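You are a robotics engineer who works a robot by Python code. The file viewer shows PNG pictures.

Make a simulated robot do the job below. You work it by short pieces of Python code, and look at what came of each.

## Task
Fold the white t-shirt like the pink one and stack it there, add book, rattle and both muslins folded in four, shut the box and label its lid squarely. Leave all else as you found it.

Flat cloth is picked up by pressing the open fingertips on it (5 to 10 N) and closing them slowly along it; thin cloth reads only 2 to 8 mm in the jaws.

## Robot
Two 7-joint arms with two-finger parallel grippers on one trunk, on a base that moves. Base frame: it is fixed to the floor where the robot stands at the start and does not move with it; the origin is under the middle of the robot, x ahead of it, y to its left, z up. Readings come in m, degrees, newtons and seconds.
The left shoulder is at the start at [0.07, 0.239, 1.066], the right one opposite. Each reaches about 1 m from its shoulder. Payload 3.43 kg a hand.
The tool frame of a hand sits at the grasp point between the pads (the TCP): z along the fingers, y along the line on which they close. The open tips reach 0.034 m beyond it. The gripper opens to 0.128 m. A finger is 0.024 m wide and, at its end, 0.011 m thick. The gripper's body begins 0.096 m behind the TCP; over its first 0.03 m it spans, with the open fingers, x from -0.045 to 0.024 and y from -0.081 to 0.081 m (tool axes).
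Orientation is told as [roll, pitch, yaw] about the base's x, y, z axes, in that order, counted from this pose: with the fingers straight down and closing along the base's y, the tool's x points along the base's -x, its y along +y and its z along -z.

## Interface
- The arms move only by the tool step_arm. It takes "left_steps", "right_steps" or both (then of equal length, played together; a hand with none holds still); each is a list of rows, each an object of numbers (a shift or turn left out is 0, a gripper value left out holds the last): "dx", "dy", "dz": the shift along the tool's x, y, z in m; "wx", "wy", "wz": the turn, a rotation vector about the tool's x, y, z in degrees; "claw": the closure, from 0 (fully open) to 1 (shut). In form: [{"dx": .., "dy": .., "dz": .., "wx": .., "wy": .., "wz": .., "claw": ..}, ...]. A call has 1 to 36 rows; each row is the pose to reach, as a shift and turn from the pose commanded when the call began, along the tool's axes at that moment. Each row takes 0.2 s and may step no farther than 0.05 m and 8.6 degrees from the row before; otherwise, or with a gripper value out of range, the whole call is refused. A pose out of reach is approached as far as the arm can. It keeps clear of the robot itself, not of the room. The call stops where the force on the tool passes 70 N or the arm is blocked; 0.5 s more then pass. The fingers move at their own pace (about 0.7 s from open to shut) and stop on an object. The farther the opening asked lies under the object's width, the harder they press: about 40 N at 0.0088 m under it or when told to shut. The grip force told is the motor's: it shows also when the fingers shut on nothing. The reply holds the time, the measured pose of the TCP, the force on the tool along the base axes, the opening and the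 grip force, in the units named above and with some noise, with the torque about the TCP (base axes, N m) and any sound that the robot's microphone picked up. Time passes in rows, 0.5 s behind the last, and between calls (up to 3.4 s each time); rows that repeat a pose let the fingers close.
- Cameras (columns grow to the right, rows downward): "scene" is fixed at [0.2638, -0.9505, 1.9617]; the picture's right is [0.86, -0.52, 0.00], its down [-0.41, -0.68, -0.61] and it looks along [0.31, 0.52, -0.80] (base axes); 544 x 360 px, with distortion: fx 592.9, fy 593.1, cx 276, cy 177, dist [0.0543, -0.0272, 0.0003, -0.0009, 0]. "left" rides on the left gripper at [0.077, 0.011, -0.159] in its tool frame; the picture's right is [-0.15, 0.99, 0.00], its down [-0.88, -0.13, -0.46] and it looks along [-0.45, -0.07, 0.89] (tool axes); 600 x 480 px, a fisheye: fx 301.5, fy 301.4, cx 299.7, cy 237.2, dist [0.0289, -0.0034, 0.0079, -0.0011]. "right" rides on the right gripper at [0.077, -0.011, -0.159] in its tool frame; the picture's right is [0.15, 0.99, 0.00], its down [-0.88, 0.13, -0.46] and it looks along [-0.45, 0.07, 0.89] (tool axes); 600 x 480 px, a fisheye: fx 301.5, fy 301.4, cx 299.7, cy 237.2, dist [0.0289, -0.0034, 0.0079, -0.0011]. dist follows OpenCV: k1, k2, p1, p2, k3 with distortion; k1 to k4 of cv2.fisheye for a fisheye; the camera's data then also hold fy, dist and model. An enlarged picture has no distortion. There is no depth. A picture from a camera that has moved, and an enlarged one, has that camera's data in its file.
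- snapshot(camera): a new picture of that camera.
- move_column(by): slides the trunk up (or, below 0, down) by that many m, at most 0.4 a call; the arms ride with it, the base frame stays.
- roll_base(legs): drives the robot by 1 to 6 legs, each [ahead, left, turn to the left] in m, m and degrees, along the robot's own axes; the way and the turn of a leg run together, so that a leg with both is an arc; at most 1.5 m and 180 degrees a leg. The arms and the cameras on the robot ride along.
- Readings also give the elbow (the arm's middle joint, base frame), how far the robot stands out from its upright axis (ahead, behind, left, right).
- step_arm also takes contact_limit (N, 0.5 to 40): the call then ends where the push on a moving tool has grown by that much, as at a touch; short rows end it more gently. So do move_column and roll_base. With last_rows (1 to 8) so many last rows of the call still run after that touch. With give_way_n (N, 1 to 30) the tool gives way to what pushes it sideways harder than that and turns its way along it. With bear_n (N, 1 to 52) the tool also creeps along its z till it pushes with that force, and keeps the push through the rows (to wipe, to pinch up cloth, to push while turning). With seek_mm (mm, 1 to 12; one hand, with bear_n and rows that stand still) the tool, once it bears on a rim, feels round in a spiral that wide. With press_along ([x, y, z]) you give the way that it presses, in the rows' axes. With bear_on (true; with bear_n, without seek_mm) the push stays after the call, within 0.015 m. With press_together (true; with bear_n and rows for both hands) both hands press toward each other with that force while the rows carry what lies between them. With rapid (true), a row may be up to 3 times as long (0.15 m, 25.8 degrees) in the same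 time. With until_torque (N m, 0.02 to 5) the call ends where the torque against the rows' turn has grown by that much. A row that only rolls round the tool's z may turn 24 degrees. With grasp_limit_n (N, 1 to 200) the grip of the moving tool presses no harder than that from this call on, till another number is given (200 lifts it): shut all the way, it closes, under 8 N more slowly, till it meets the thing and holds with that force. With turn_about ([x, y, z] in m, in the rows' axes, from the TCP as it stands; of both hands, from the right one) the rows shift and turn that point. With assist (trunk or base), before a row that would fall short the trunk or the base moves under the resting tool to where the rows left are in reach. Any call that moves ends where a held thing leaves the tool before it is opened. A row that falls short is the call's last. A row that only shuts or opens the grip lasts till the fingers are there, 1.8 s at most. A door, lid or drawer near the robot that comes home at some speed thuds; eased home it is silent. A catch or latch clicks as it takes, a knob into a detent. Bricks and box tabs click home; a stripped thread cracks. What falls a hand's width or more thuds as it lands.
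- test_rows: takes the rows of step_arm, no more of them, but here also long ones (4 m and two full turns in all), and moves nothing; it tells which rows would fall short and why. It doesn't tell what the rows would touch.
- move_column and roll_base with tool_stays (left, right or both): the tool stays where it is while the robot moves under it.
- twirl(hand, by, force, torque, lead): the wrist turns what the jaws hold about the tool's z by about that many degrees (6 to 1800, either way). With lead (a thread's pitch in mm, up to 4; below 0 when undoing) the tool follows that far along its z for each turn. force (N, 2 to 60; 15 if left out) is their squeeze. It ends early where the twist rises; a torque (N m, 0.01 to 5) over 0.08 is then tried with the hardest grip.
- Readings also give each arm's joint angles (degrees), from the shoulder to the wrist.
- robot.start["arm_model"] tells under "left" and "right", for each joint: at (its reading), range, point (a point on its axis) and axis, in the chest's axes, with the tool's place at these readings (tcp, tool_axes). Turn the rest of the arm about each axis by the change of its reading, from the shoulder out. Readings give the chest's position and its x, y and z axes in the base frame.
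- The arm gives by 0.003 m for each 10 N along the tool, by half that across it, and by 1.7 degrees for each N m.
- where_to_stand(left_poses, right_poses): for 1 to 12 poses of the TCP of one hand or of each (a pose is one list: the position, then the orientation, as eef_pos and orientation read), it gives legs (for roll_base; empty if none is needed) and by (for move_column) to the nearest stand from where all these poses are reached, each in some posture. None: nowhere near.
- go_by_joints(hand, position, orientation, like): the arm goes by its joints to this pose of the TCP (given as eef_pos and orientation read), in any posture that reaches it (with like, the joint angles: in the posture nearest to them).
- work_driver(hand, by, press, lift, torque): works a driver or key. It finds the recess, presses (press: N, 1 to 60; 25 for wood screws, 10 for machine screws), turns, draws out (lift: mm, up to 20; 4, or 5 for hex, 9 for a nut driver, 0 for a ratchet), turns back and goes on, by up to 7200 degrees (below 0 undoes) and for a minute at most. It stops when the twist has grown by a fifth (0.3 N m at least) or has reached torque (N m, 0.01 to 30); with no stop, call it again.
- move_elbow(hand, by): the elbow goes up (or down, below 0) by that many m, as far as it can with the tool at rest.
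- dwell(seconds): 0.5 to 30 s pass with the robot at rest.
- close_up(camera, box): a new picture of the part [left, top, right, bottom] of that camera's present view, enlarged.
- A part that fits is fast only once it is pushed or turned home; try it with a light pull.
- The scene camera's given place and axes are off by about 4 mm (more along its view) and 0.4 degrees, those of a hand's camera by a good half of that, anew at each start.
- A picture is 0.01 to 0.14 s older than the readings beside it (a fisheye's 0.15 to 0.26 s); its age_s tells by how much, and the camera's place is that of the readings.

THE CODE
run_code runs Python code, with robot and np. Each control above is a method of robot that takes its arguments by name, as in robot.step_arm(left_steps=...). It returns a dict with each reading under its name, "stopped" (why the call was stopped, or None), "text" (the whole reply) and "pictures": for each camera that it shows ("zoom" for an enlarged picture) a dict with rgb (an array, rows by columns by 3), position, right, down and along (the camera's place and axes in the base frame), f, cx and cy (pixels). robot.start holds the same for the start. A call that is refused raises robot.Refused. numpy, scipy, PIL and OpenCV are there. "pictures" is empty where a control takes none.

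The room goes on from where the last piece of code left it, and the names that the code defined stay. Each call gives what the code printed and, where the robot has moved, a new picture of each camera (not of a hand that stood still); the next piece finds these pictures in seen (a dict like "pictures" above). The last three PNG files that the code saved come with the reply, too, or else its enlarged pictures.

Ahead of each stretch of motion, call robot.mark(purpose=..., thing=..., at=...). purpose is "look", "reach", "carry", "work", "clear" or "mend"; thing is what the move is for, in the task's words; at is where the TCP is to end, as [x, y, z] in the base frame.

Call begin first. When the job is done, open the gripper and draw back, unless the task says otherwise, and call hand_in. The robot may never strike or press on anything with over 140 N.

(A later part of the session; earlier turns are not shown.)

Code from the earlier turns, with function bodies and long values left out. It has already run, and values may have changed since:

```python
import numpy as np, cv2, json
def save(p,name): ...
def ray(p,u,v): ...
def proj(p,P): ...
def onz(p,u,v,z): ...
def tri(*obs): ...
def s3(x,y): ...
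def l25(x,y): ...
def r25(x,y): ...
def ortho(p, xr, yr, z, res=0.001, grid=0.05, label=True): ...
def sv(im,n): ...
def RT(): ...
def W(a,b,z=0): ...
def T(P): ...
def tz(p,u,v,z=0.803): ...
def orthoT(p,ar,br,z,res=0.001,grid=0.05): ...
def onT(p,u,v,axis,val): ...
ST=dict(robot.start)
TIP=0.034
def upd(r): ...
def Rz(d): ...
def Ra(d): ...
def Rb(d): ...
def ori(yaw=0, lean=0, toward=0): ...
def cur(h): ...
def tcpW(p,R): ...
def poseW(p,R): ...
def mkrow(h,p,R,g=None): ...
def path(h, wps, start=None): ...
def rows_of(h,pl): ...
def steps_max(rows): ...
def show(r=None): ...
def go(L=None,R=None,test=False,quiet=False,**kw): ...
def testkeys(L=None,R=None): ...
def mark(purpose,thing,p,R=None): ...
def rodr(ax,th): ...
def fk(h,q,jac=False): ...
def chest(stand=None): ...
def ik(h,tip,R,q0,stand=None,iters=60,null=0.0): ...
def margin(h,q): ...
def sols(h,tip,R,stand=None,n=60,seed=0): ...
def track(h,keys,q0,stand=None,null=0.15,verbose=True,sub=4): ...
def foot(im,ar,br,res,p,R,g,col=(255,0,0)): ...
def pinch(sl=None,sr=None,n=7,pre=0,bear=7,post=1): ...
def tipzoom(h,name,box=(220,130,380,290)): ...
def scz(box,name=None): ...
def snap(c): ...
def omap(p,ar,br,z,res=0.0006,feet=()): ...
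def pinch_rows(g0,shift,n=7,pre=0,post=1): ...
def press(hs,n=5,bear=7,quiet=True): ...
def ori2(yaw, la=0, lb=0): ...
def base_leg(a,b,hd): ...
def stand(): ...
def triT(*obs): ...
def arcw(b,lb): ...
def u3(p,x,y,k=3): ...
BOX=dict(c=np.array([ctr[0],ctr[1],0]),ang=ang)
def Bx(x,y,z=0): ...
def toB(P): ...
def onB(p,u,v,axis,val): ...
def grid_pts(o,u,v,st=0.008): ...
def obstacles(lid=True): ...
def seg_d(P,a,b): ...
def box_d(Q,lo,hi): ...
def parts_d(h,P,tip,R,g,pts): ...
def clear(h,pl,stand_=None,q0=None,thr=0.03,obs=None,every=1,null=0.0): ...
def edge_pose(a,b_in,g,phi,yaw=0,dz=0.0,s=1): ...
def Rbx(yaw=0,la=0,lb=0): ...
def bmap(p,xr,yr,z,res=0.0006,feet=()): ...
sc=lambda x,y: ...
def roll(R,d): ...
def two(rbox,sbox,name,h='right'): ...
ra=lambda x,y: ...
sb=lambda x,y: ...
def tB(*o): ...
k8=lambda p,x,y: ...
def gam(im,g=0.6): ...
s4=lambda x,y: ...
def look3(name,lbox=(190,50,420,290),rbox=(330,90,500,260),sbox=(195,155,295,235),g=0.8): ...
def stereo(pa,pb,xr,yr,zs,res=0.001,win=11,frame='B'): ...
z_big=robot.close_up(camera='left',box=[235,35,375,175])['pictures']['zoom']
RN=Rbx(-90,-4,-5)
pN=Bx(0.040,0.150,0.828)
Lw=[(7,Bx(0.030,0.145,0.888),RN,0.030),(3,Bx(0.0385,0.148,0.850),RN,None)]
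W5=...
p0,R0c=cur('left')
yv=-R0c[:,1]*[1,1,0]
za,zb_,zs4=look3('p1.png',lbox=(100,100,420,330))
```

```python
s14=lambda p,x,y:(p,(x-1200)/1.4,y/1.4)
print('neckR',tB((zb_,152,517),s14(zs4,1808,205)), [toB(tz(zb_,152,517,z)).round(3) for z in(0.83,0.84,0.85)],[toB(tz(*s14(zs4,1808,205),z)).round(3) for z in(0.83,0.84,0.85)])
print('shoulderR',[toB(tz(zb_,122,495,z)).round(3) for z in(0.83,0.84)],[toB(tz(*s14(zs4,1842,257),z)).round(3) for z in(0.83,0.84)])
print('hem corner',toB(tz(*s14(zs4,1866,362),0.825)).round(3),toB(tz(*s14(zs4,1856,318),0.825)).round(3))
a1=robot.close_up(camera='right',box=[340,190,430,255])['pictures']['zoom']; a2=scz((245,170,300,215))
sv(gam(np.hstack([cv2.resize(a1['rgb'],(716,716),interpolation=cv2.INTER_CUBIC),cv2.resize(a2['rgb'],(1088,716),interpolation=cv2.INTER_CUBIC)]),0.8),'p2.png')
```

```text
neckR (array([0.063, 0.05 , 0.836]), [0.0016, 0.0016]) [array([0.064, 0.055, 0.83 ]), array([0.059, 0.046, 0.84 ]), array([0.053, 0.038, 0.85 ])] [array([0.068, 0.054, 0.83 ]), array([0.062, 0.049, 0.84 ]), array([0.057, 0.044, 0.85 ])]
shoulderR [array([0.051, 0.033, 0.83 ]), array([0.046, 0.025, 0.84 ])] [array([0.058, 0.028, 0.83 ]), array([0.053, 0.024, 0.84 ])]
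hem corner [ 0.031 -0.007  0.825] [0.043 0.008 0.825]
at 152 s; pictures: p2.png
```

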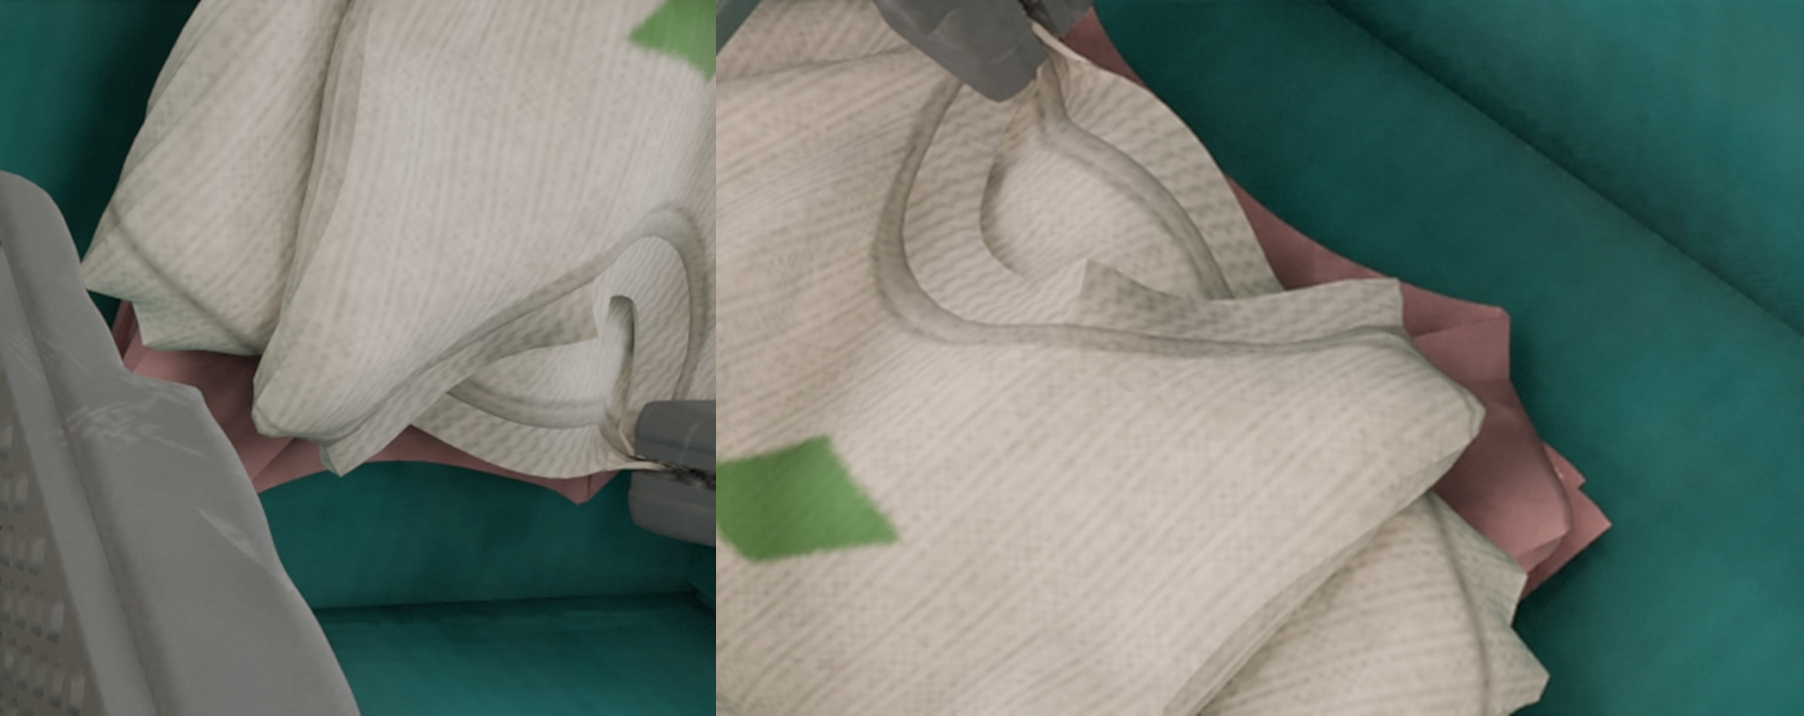

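```python
RN2=Rbx(-90,-8,-15); pN2=Bx(0.056,0.050,0.831)
Lw=[(6,Bx(0.060,0.136,0.845),Rbx(-90,-14,15),None),(8,None,None,None)]
Rw=[(7,Bx(0.0,-0.04,0.925),Rbx(-50,-5,-18),0.032),(5,Bx(0.046,0.038,0.878),RN2,0.032),(2,pN2-0.022*RN2[:,2],RN2,None)]
go(Lw,Rw,test=True); clear('left',path('left',Lw),thr=0.04); clear('right',path('right',Rw+[(2,pN2,RN2,None)]),thr=0.04);
```

```text
{'left_steps': (14, (np.float64(0.0038), np.float64(3.46))), 'right_steps': (14, (np.float64(0.0238), np.float64(7.87)))}
every row is in reach
left ikerr 0.0 margin(deg,joint,row) (26, 2, 1) qend [  77.   15. -109.  106.   55.  -59.    5.] elb [ 0.5  -0.02  1.21] | {'walls-fing': (0.018, 14), 'lid-body': (0.02, 6)}
right ikerr 0.0 margin(deg,joint,row) (12, 4, 3) qend [  51.   46.  -77.  117. -124.   71.  -16.] elb [ 0.35 -0.87  1.12] | {'walls-fing': (0.033, 16), 'lid-body': (0.009, 16), 'lid-fing': (0.035, 15)}
at 152 s; pictures: scene
```

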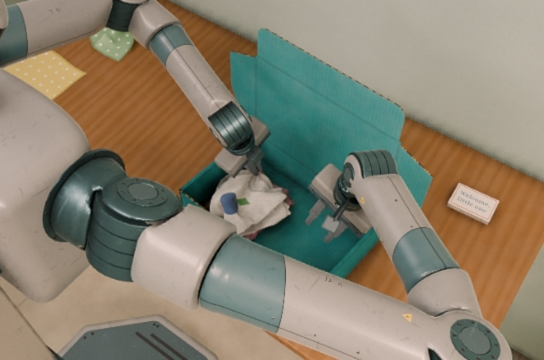

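```python
mark('mend','white t-shirt',pN2,RN2)
r=go(Lw,Rw,quiet=True)
r=go(None,[(3,pN2,RN2,None)],contact_limit=4)
za,zb_,zs4=look3('p3.png',lbox=(100,100,420,330),rbox=(200,100,400,300))
```

```text
left tip [ 0.5523 -0.4166  0.8447] z [ 0.21 -0.28 -0.94] y [ 0.96 -0.09  0.25] F [-0.6  0.6 -0.6] gap 0.0019 gf 40.0 J [77.2, 15.0, -109.2, 107.0, 54.1, -59.0, 6.1] elb [ 0.5  -0.02  1.21]
right tip [ 0.5398 -0.5035  0.8373] z [ 0.16  0.24 -0.96] y [ 0.99 -0.09  0.14] F [ 0.2 -0.7  2.4] gap 0.0326 gf 0.0 J [50.8, 46.6, -75.5, 118.3, -124.0, 72.7, -16.1] elb [ 0.35 -0.87  1.12]
t 156.9 stopped stopped in row 3 (right hand): the force on the tool changed by as much as was asked; the commanded pose now lies on the row's line, as far along as the tool got
  > right joints allow a turn about the tool's z of: [230.0, -190.0]
  > stopped in row 3 (right hand): the force on the tool changed by as much as was asked; the commanded pose now lies on the row's line, as far along as the tool got
at 157 s; pictures: scene, right, left, p3.png
```

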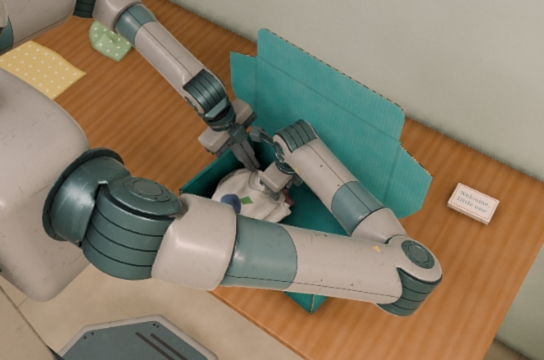

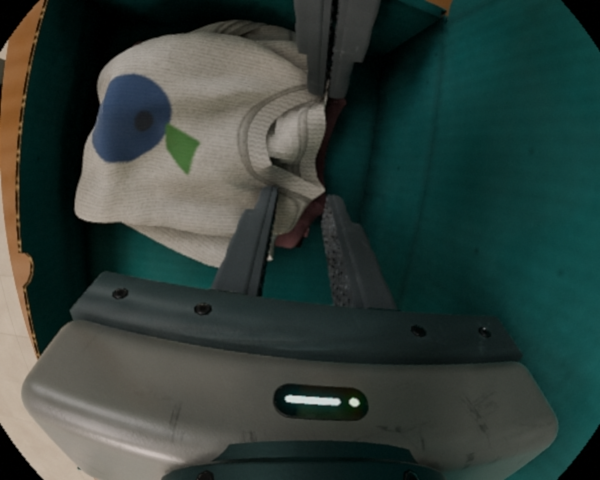

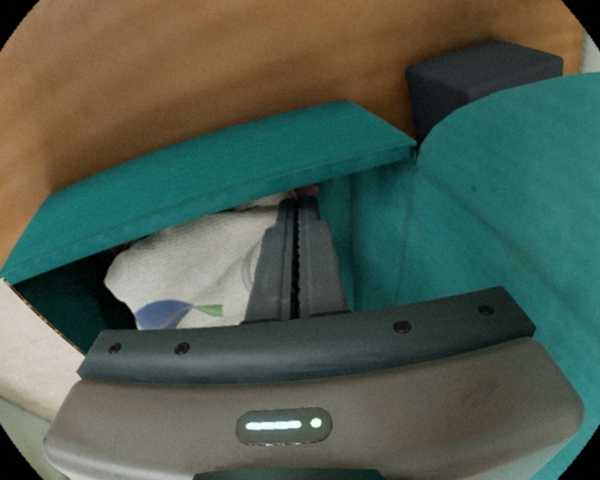

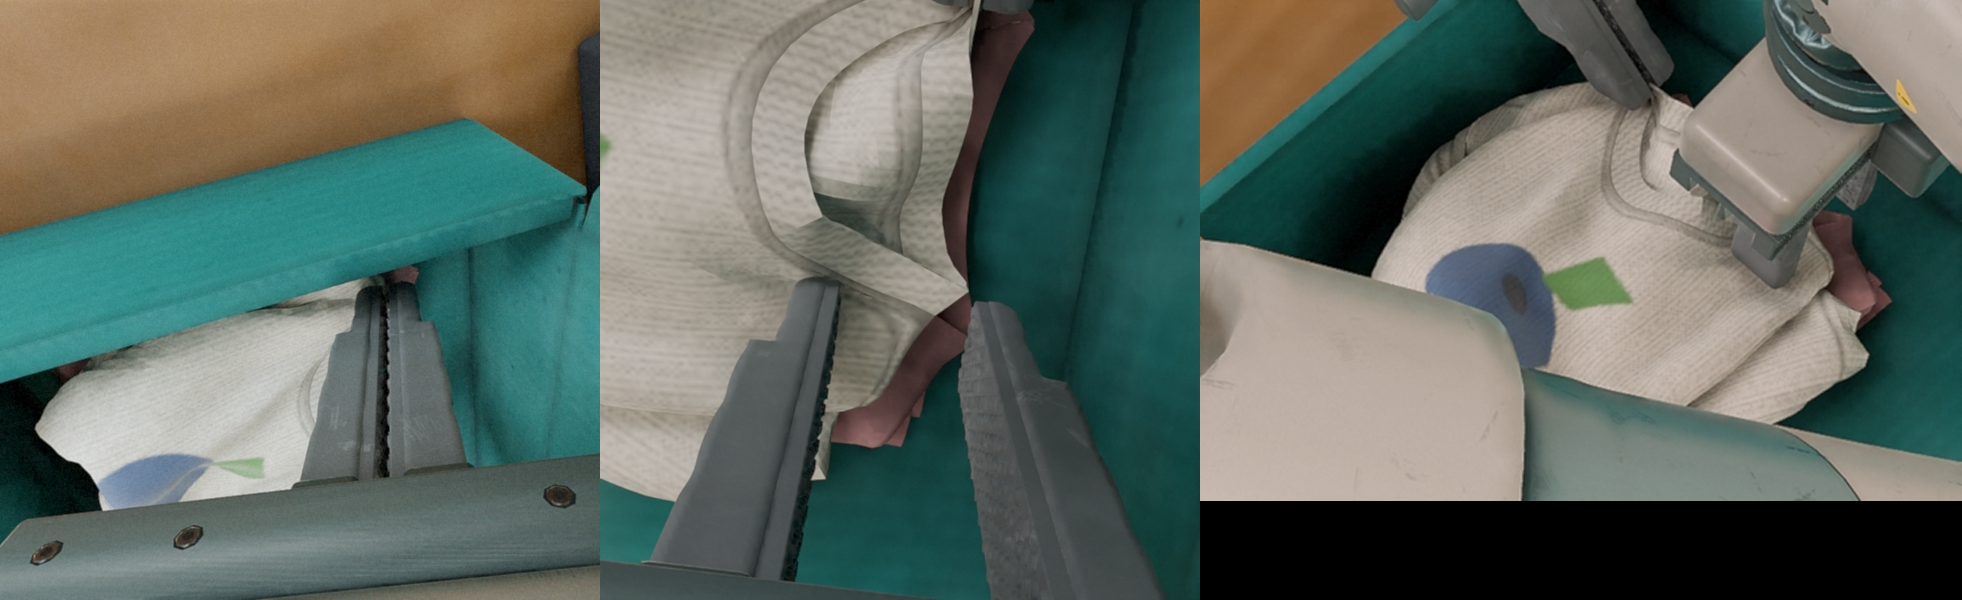

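```python
p0,R0c=cur('right'); xv=Rz(BOX['ang'])@np.array([-1.,0,0])
r=go(None,[(1,p0+xv*0.004+[0,0,-0.001],Rbx(-90,-6,-15),0.024),(1,p0+xv*0.008+[0,0,-0.002],Rbx(-90,-5,-15),0.015),(1,p0+xv*0.013+[0,0,-0.002],Rbx(-90,-4,-15),0.0),(1,None,None,None)],quiet=True); print(ST['right_finger_gap'],ST['right_gripper_force'])
if ST['right_finger_gap']>0.0012:
    Lw=[(8,Bx(0.03,0.135,0.925),Rbx(-90,-10,15),None)]; Rw=[(8,Bx(0.03,0.048,0.92),Rbx(-90,-10,-15),None)]
    r=go(Lw,Rw)
za,zb_,zs4=look3('p4.png',lbox=(100,100,420,330),rbox=(60,20,400,300),sbox=(185,140,305,245))
```

```text
0.0 26.8
at 158 s; pictures: scene, right, p4.png
```

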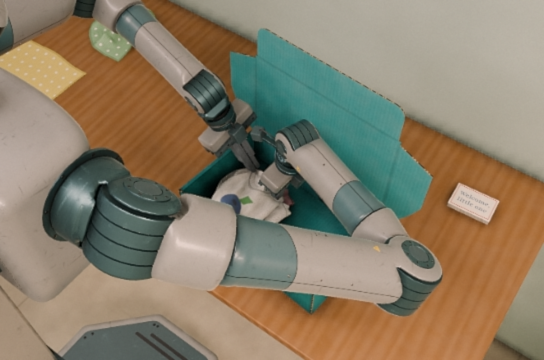

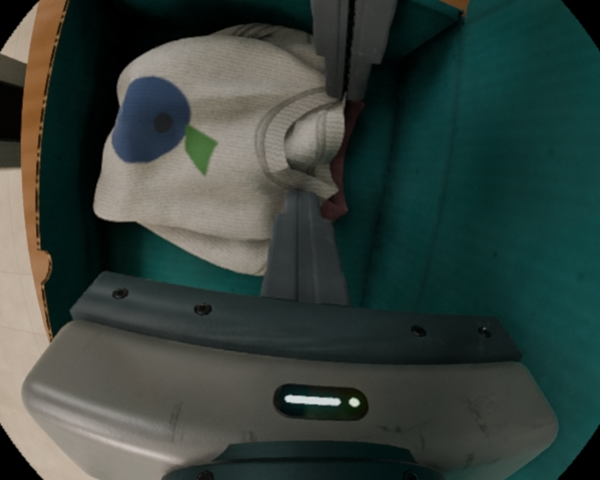

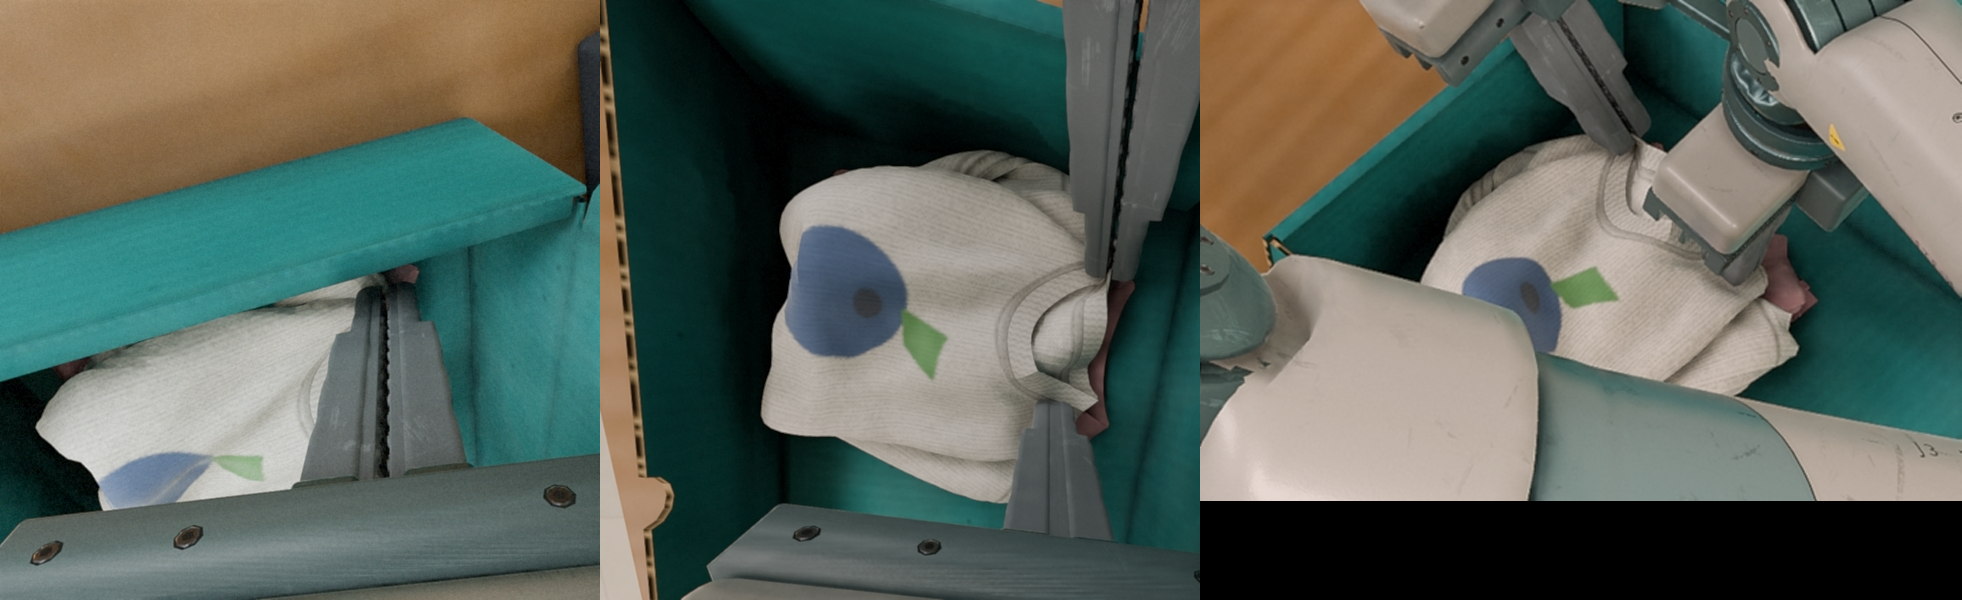

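```python
Rw=[(3,Bx(0.042,0.040,0.862),Rbx(-90,-8,-17),0.0),(6,Bx(0.040,0.030,0.885),Rbx(-90,-8,-20),0.04)]
Lw=[(3,Bx(0.058,0.138,0.86),None,None),(6,Bx(0.04,0.140,0.945),Rbx(-90,-10,15),None)]
go(Lw,Rw,test=True)
r=go(Lw,Rw)
za,zb_,zs4=look3('p5.png',lbox=(100,100,420,330),rbox=(150,40,400,280),sbox=(195,130,305,235))
```

```text
{'left_steps': (9, (np.float64(0.0198), np.float64(0.71))), 'right_steps': (9, (np.float64(0.011), np.float64(1.38)))}
every row is in reach
left tip [ 0.5322 -0.4108  0.9453] z [ 0.14 -0.27 -0.95] y [ 0.98 -0.09  0.17] F [-0.6  0.2 -0.2] gap 0.0019 gf 40.6 J [86.3, 17.2, -103.7, 114.5, 68.7, -63.8, 5.5] elb [ 0.51 -0.01  1.28]
right tip [ 0.5214 -0.5198  0.8846] z [ 0.16  0.32 -0.93] y [ 0.99 -0.09  0.14] F [-0.3 -1.8  0.2] gap 0.0403 gf 0.1 J [51.1, 53.3, -71.9, 125.0, -118.5, 70.0, -17.5] elb [ 0.32 -0.91  1.15]
t 160.8 stopped None
  > left joints allow a turn about the tool's z of: [210.0, -200.0]
  > right joints allow a turn about the tool's z of: [220.0, -160.0]
at 161 s; pictures: scene, right, left, p5.png
```

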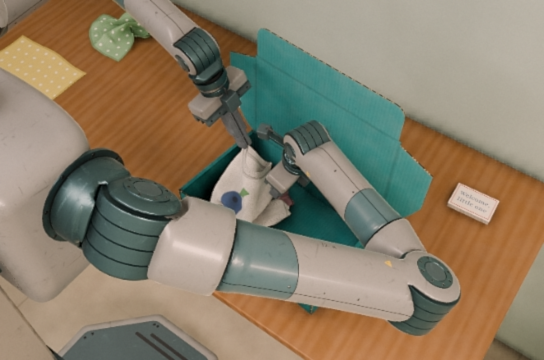

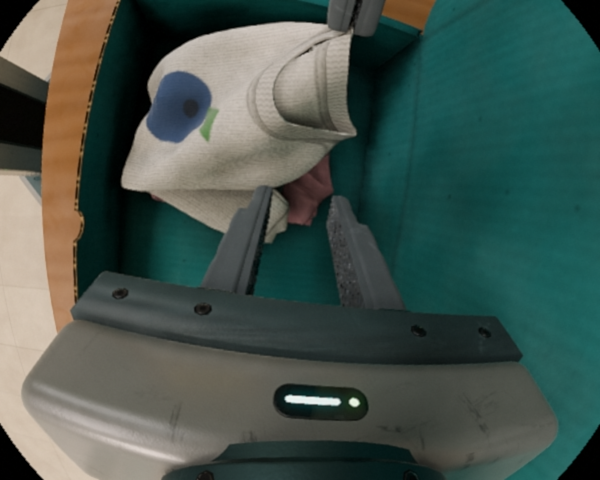

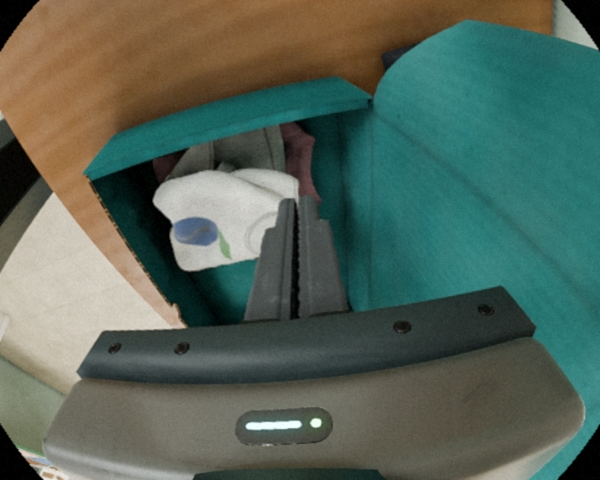

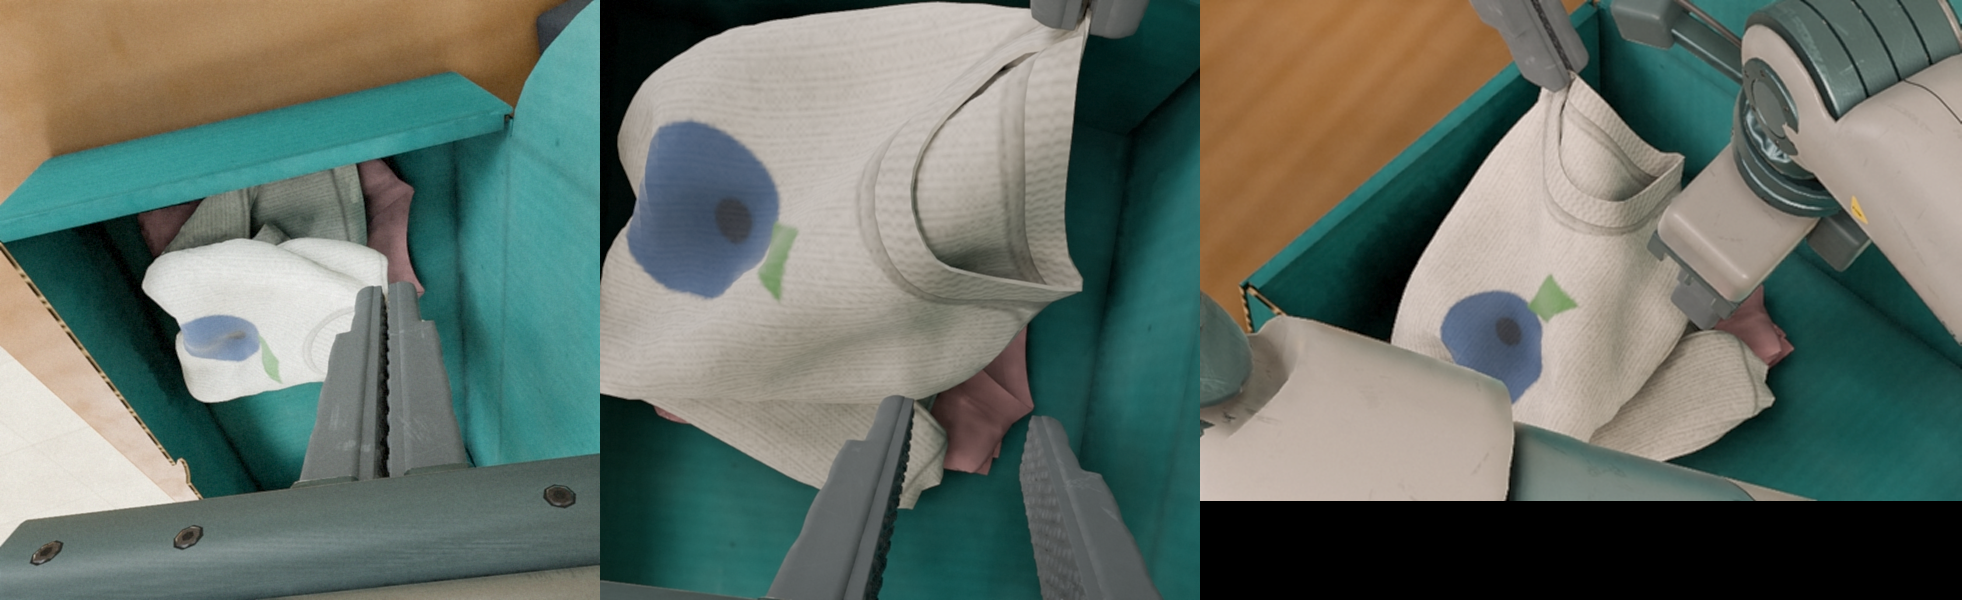

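```python
Lw=[(8,Bx(-0.015,0.135,1.05),Rbx(-90,-12,12),None)]
Rw=[(8,Bx(-0.01,0.02,0.965),Rbx(-90,-5,-50),0.045)]
go(Lw,Rw,test=True); clear('right',path('right',Rw),thr=0.04)
r=go(Lw,Rw)
za,zb_,zs4=look3('p6.png',lbox=(150,100,420,330),rbox=(150,20,420,280),sbox=(175,100,305,235))
```

```text
{'left_steps': (8, (np.float64(0.0149), np.float64(0.46))), 'right_steps': (8, (np.float64(0.0115), np.float64(3.8)))}
every row is in reach
right ikerr 0.0 margin(deg,joint,row) (17, 4, 4) qend [ 41.  71. -64. 126. -81.  40. -51.] elb [ 0.22 -0.98  1.2 ] | {'lid-body': (0.031, 1)}
left tip [ 0.4778 -0.4098  1.0498] z [ 0.18 -0.22 -0.96] y [ 0.98 -0.09  0.2 ] F [-0.8  0.6 -0.8] gap 0.0019 gf 40.0 J [96.8, 14.9, -97.6, 125.9, 77.0, -73.1, 16.7] elb [ 0.51 -0.02  1.36]
right tip [ 0.472  -0.5255  0.9652] z [ 0.12  0.76 -0.64] y [ 0.99 -0.09  0.09] F [ 1.  -2.   1.9] gap 0.0462 gf 0.0 J [40.8, 71.1, -63.2, 126.8, -82.0, 40.5, -49.9] elb [ 0.22 -0.98  1.2 ]
t 163.1 stopped None
  > left joints allow a turn about the tool's z of: [190.0, -160.0]
  > right joints allow a turn about the tool's z of: [220.0, -120.0]
at 163 s; pictures: scene, right, left, p6.png
```

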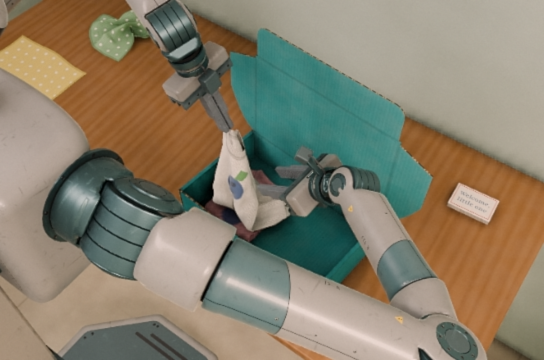

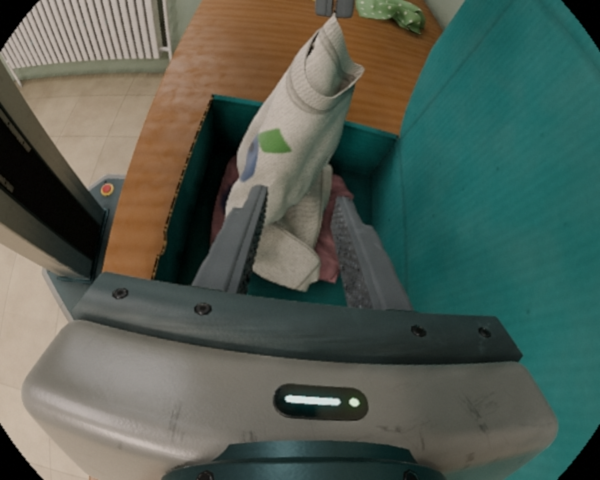

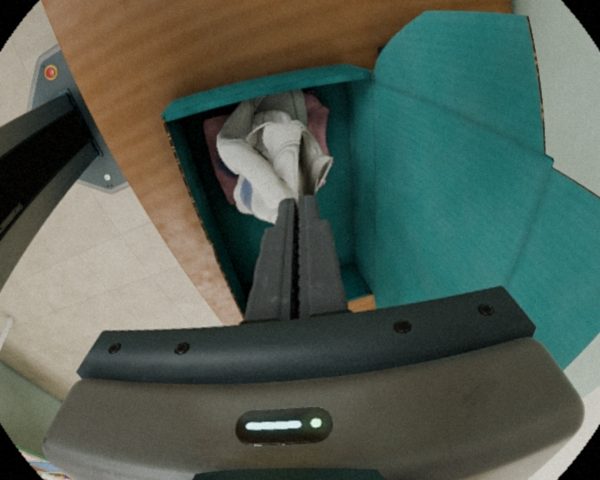

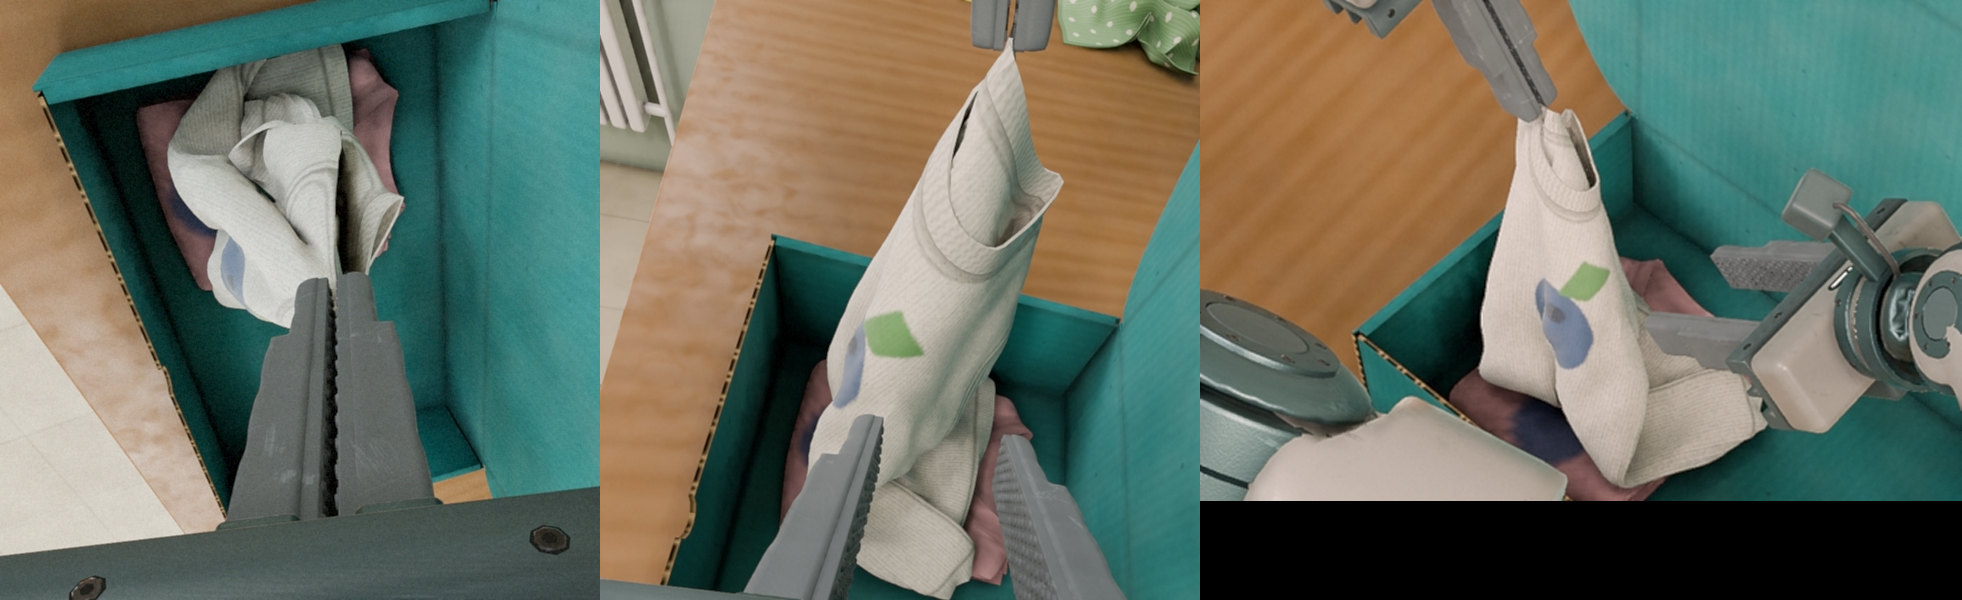

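```python
print('neckR',tB((za,403,199),(zb_,462,180)),tB((zb_,462,180),s14(zs4,1574,110)))
print('rib mid front',tB((zb_,390,248),s14(zs4,1590,190)), 'shoulder seam',tB((za,385,250),(zb_,440,218)))
a1=robot.close_up(camera='right',box=[275,10,385,130])['pictures']['zoom']; a2=robot.close_up(camera='left',box=[250,110,350,215])['pictures']['zoom']
sv(gam(np.hstack([a2['rgb'],a1['rgb']]),0.9),'p7.png')
```

```text
neckR (array([0.026, 0.145, 1.003]), [0.0009, 0.0009]) (array([0.024, 0.14 , 1.007]), [0.0007, 0.0007])
rib mid front (array([-0.005,  0.1  ,  0.996]), [0.002, 0.002]) shoulder seam (array([0.017, 0.122, 1.   ]), [0.0005, 0.0005])
at 163 s; pictures: p7.png
```

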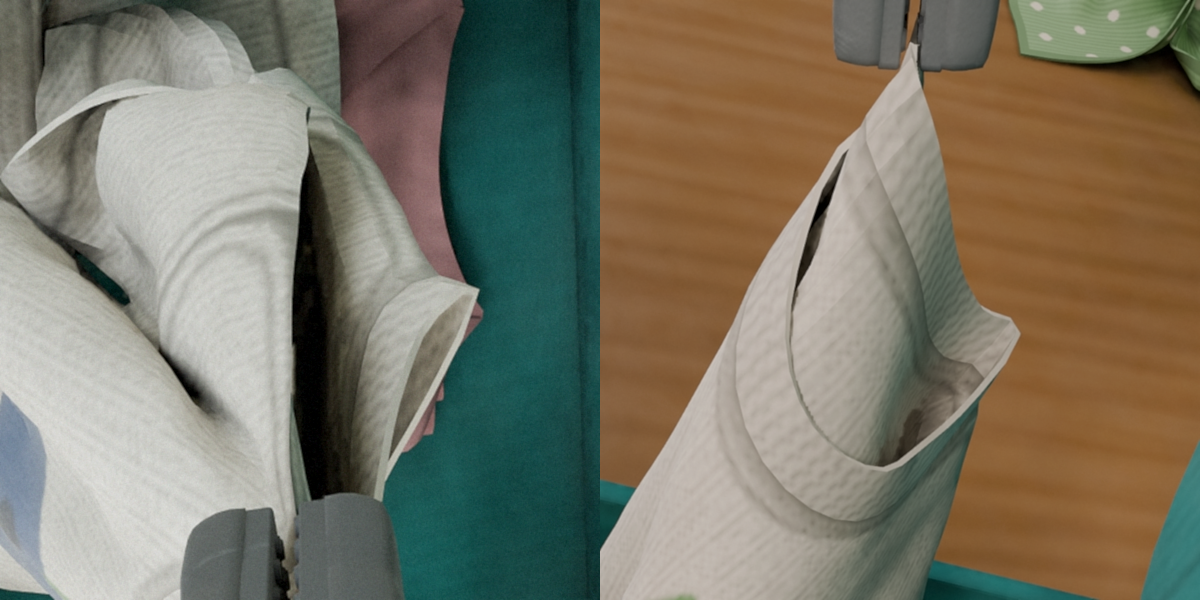

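```python
Lw=[(6,Bx(-0.01,0.125,1.16),Rbx(-105,-20,16),None),(7,Bx(-0.01,0.125,1.275),Rbx(-125,-25,28),None)]
Rw=[(6,Bx(-0.02,0.0,1.07),Rbx(-90,-8,-56),None),(7,Bx(-0.03,-0.01,1.18),Rbx(-90,-10,-62),None)]
go(Lw,Rw,test=True); clear('left',path('left',Lw),thr=0.05); clear('right',path('right',Rw),thr=0.05);
```

```text
{'left_steps': (13, (np.float64(0.019), np.float64(3.62))), 'right_steps': (13, (np.float64(0.0184), np.float64(1.16)))}
every row is in reach
left ikerr 0.0 margin(deg,joint,row) (14, 4, 11) qend [112.  24. -81. 130.  88. -68. -24.] elb [0.46 0.05 1.47] | {}
right ikerr 0.0 margin(deg,joint,row) (11, 4, 13) qend [ 48.  87. -48. 133. -47.  43. -64.] elb [ 0.15 -1.01  1.3 ] | {}
at 163 s; pictures: scene
```

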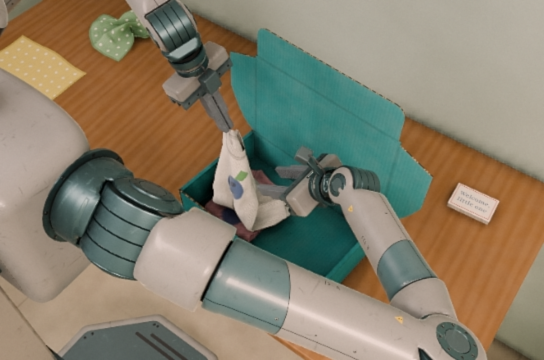

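```python
mark('mend','white t-shirt',Bx(-0.01,0.125,1.275))
r=go(Lw,Rw)
za,zb_,zs4=look3('p8.png',lbox=(180,80,420,330),rbox=(200,20,420,280),sbox=(150,30,330,250))
```

```text
left tip [ 0.4782 -0.421   1.2748] z [ 0.33 -0.5  -0.8 ] y [ 0.57 -0.57  0.59] F [ 0.2  1.1 -1.3] gap 0.0019 gf 39.7 J [112.3, 24.5, -80.2, 130.6, 87.3, -68.3, -23.7] elb [0.46 0.05 1.47]
right tip [ 0.4483 -0.5548  1.1804] z [ 0.17  0.87 -0.46] y [ 0.98 -0.1   0.17] F [ 1.1 -2.4  2.5] gap 0.0462 gf 0.1 J [46.2, 87.0, -46.2, 133.9, -46.4, 42.6, -64.2] elb [ 0.14 -1.01  1.3 ]
t 166.2 stopped None
  > left joints allow a turn about the tool's z of: [140.0, -190.0]
  > right joints allow a turn about the tool's z of: [230.0, -110.0]
at 167 s; pictures: scene, right, left, p8.png
```

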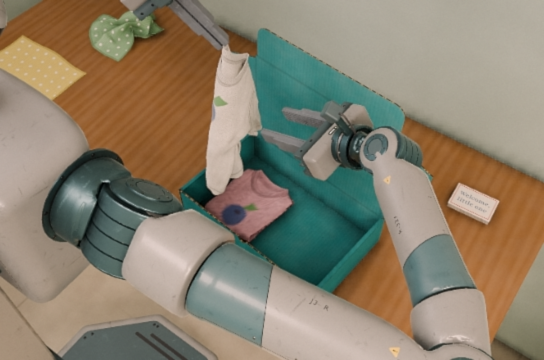

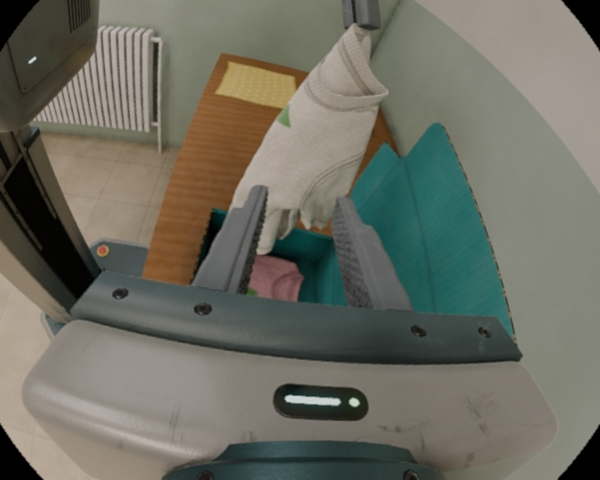

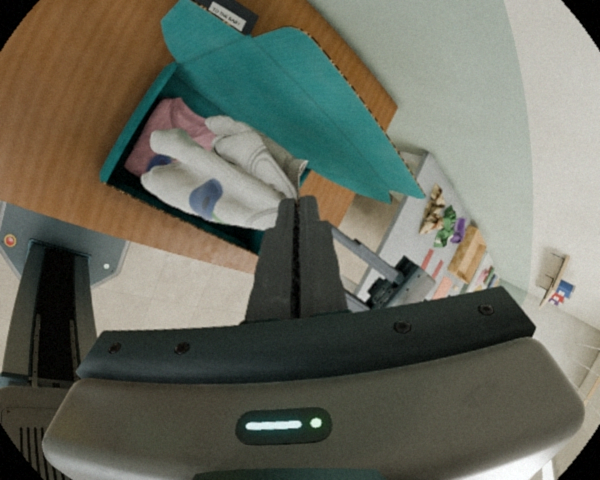

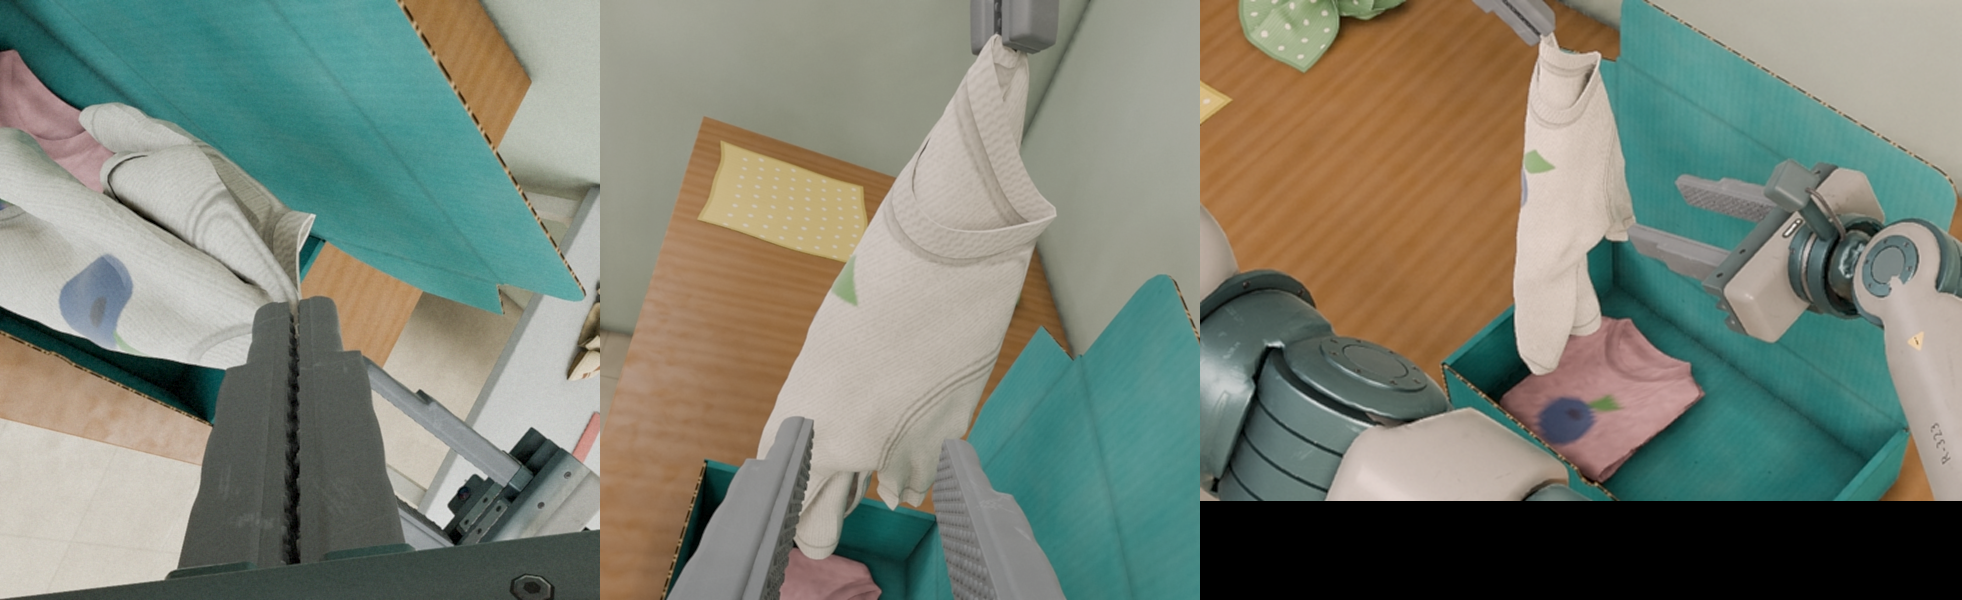

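```python
print('neckR',tB((za,316,215),(zb_,456,214)),tB((zb_,456,214),s14(zs4,1600,54)))
print('rib seam',tB((zb_,432,250),s14(zs4,1604,80)),'front rib low',tB((zb_,370,231),s14(zs4,1570,108)),'back rib mid',tB((zb_,420,160),s14(zs4,1565,50)))
a1=robot.close_up(camera='right',box=[290,10,410,135])['pictures']['zoom']; a2=robot.close_up(camera='left',box=[255,130,340,215])['pictures']['zoom']; a3=scz((205,35,265,85))
sv(np.hstack([a2['rgb'],a1['rgb'],cv2.resize(a3['rgb'],(911,600))]),'p9.png')
```

```text
neckR (array([0.03 , 0.109, 1.233]), [0.0008, 0.0008]) (array([0.029, 0.103, 1.235]), [0.0015, 0.0015])
rib seam (array([0.021, 0.091, 1.222]), [0.0005, 0.0005]) front rib low (array([-0.009,  0.098,  1.215]), [0.005, 0.005]) back rib mid (array([0.008, 0.121, 1.243]), [0.0009, 0.0009])
at 169 s; pictures: none, as the robot has not moved
```

View /workdir/runs/start0/p9.png

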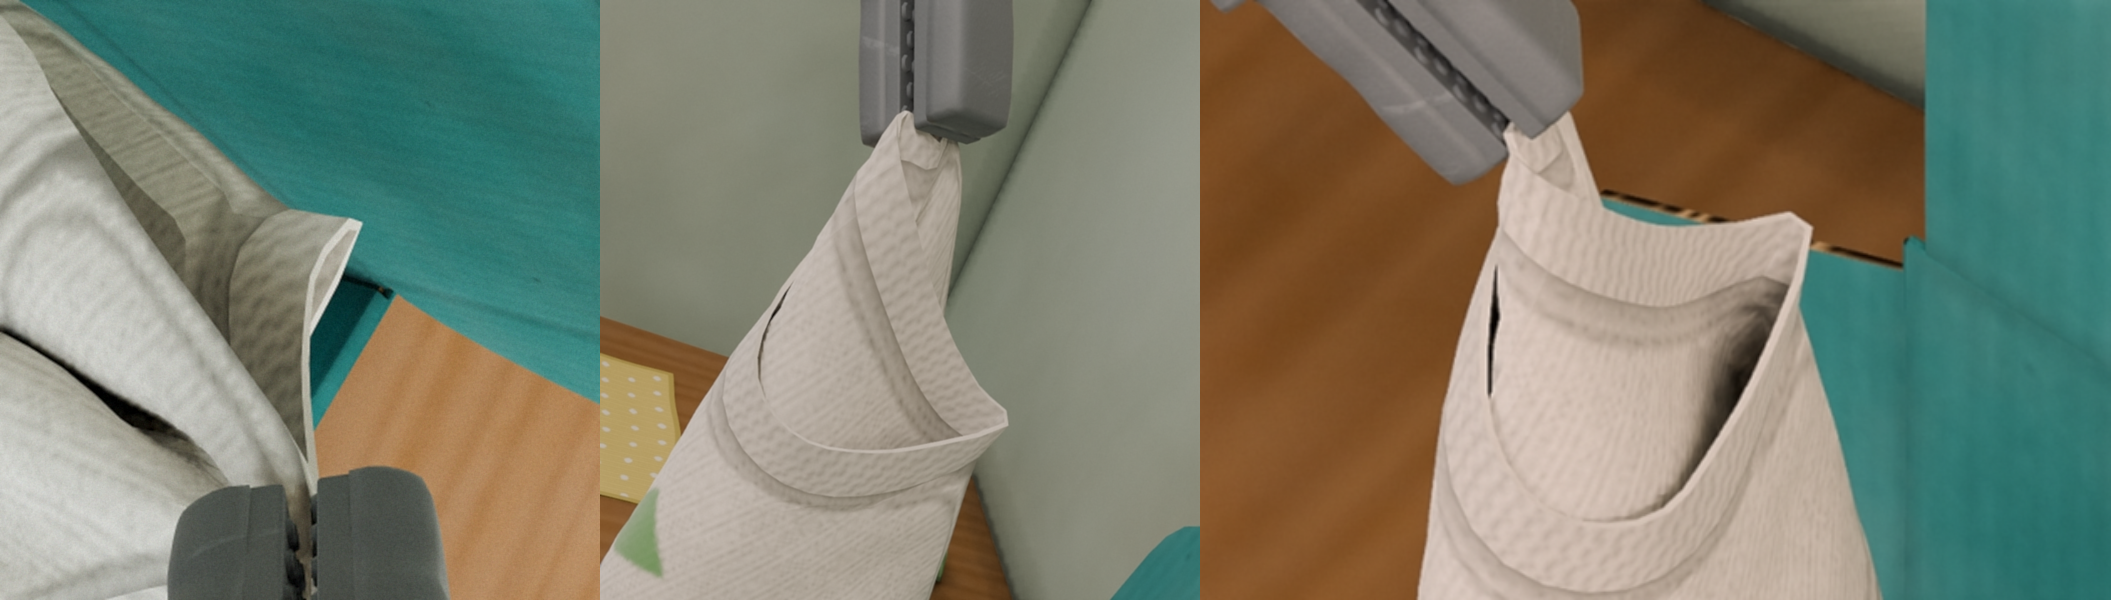

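```python
RN3=Rbx(-12,18,-24); pN3=Bx(0.020,0.106,1.214)
Rw=[(7,Bx(0.015,0.03,1.245),Rbx(-55,4,-45),0.04),(6,pN3-0.045*RN3[:,2],RN3,0.04),(4,pN3,RN3,None)]
go(None,Rw,test=True); clear('right',path('right',Rw),thr=0.05)
def hand_pts(h,p,R,g):
    s=1 if h=='left' else -1
    P=[grid_pts((x,-.075,-.155),(0,.15,0),(0,0,.059),0.012) for x in(-.045,.026)]+[grid_pts((-.045,y,-.155),(.071,0,0),(0,0,.059),0.012) for y in(-.075,.075)]
    P+=[grid_pts((-.012,sg*(g/2+.015),-.096),(.024,0,0),(0,0,.13),0.012) for sg in(1,-1)]+[grid_pts((-.068,-.025,-.18),(0,.05,0),(0,0,.07),0.012),grid_pts((.11,-.02+s*.012,-.2),(0,.04,0),(0,0,.05),0.012)]
    return np.vstack(P)@R.T+(np.array(p)-TIP*R[:,2])
clear('right',path('right',Rw),thr=0.08,obs={'L':hand_pts('left',*cur('left'),0.002)});
```

```text
{'right_steps': (17, (np.float64(0.0177), np.float64(7.01)))}
every row is in reach
right ikerr 0.0001 margin(deg,joint,row) (11, 6, 13) qend [ 80.  37. -53. 109. -65. 100. -80.] elb [ 0.45 -0.82  1.27] | {}
right ikerr 0.0001 margin(deg,joint,row) (11, 6, 13) qend [ 80.  37. -53. 109. -65. 100. -80.] elb [ 0.45 -0.82  1.27] | {'L-cam': (0.071, 17), 'L-fing': (0.03, 14)}
at 169 s; pictures: scene
```

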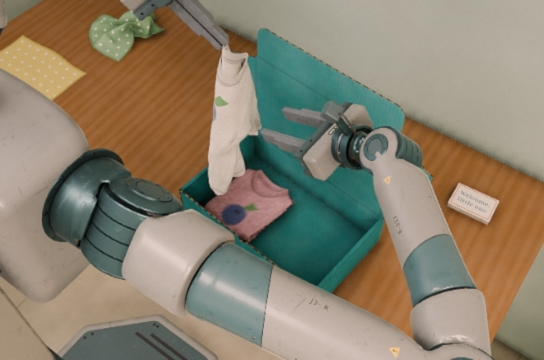

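```python
pN3=Bx(0.023,0.108,1.213)
Rw=[(7,Bx(0.02,0.035,1.25),Rbx(-55,4,-45),0.042),(6,pN3-0.05*RN3[:,2]+[0,0.005,0],RN3,0.042),(4,pN3,RN3,None)]
mark('mend','white t-shirt',pN3,RN3)
r=go(None,Rw)
za,zb_,zs4=look3('q1.png',lbox=(240,110,370,240),rbox=(220,110,400,290),sbox=(205,30,285,90))
```

```text
left tip [ 0.4789 -0.4214  1.2746] z [ 0.33 -0.5  -0.8 ] y [ 0.57 -0.56  0.59] F [ 0.4  0.8 -1.4] gap 0.0019 gf 40.0 J [112.4, 24.4, -80.2, 130.7, 87.1, -68.4, -23.3] elb [0.46 0.04 1.47]
right tip [ 0.5122 -0.4407  1.2128] z [-0.25  0.43 -0.87] y [0.41 0.86 0.31] F [ 0.6 -1.8  2.2] gap 0.0433 gf 0.0 J [81.3, 37.5, -55.1, 109.7, -64.8, 98.6, -79.8] elb [ 0.45 -0.82  1.28]
t 173.1 stopped None
  > right joints allow a turn about the tool's z of: [300.0, -90.0]
at 173 s; pictures: scene, right, q1.png
```

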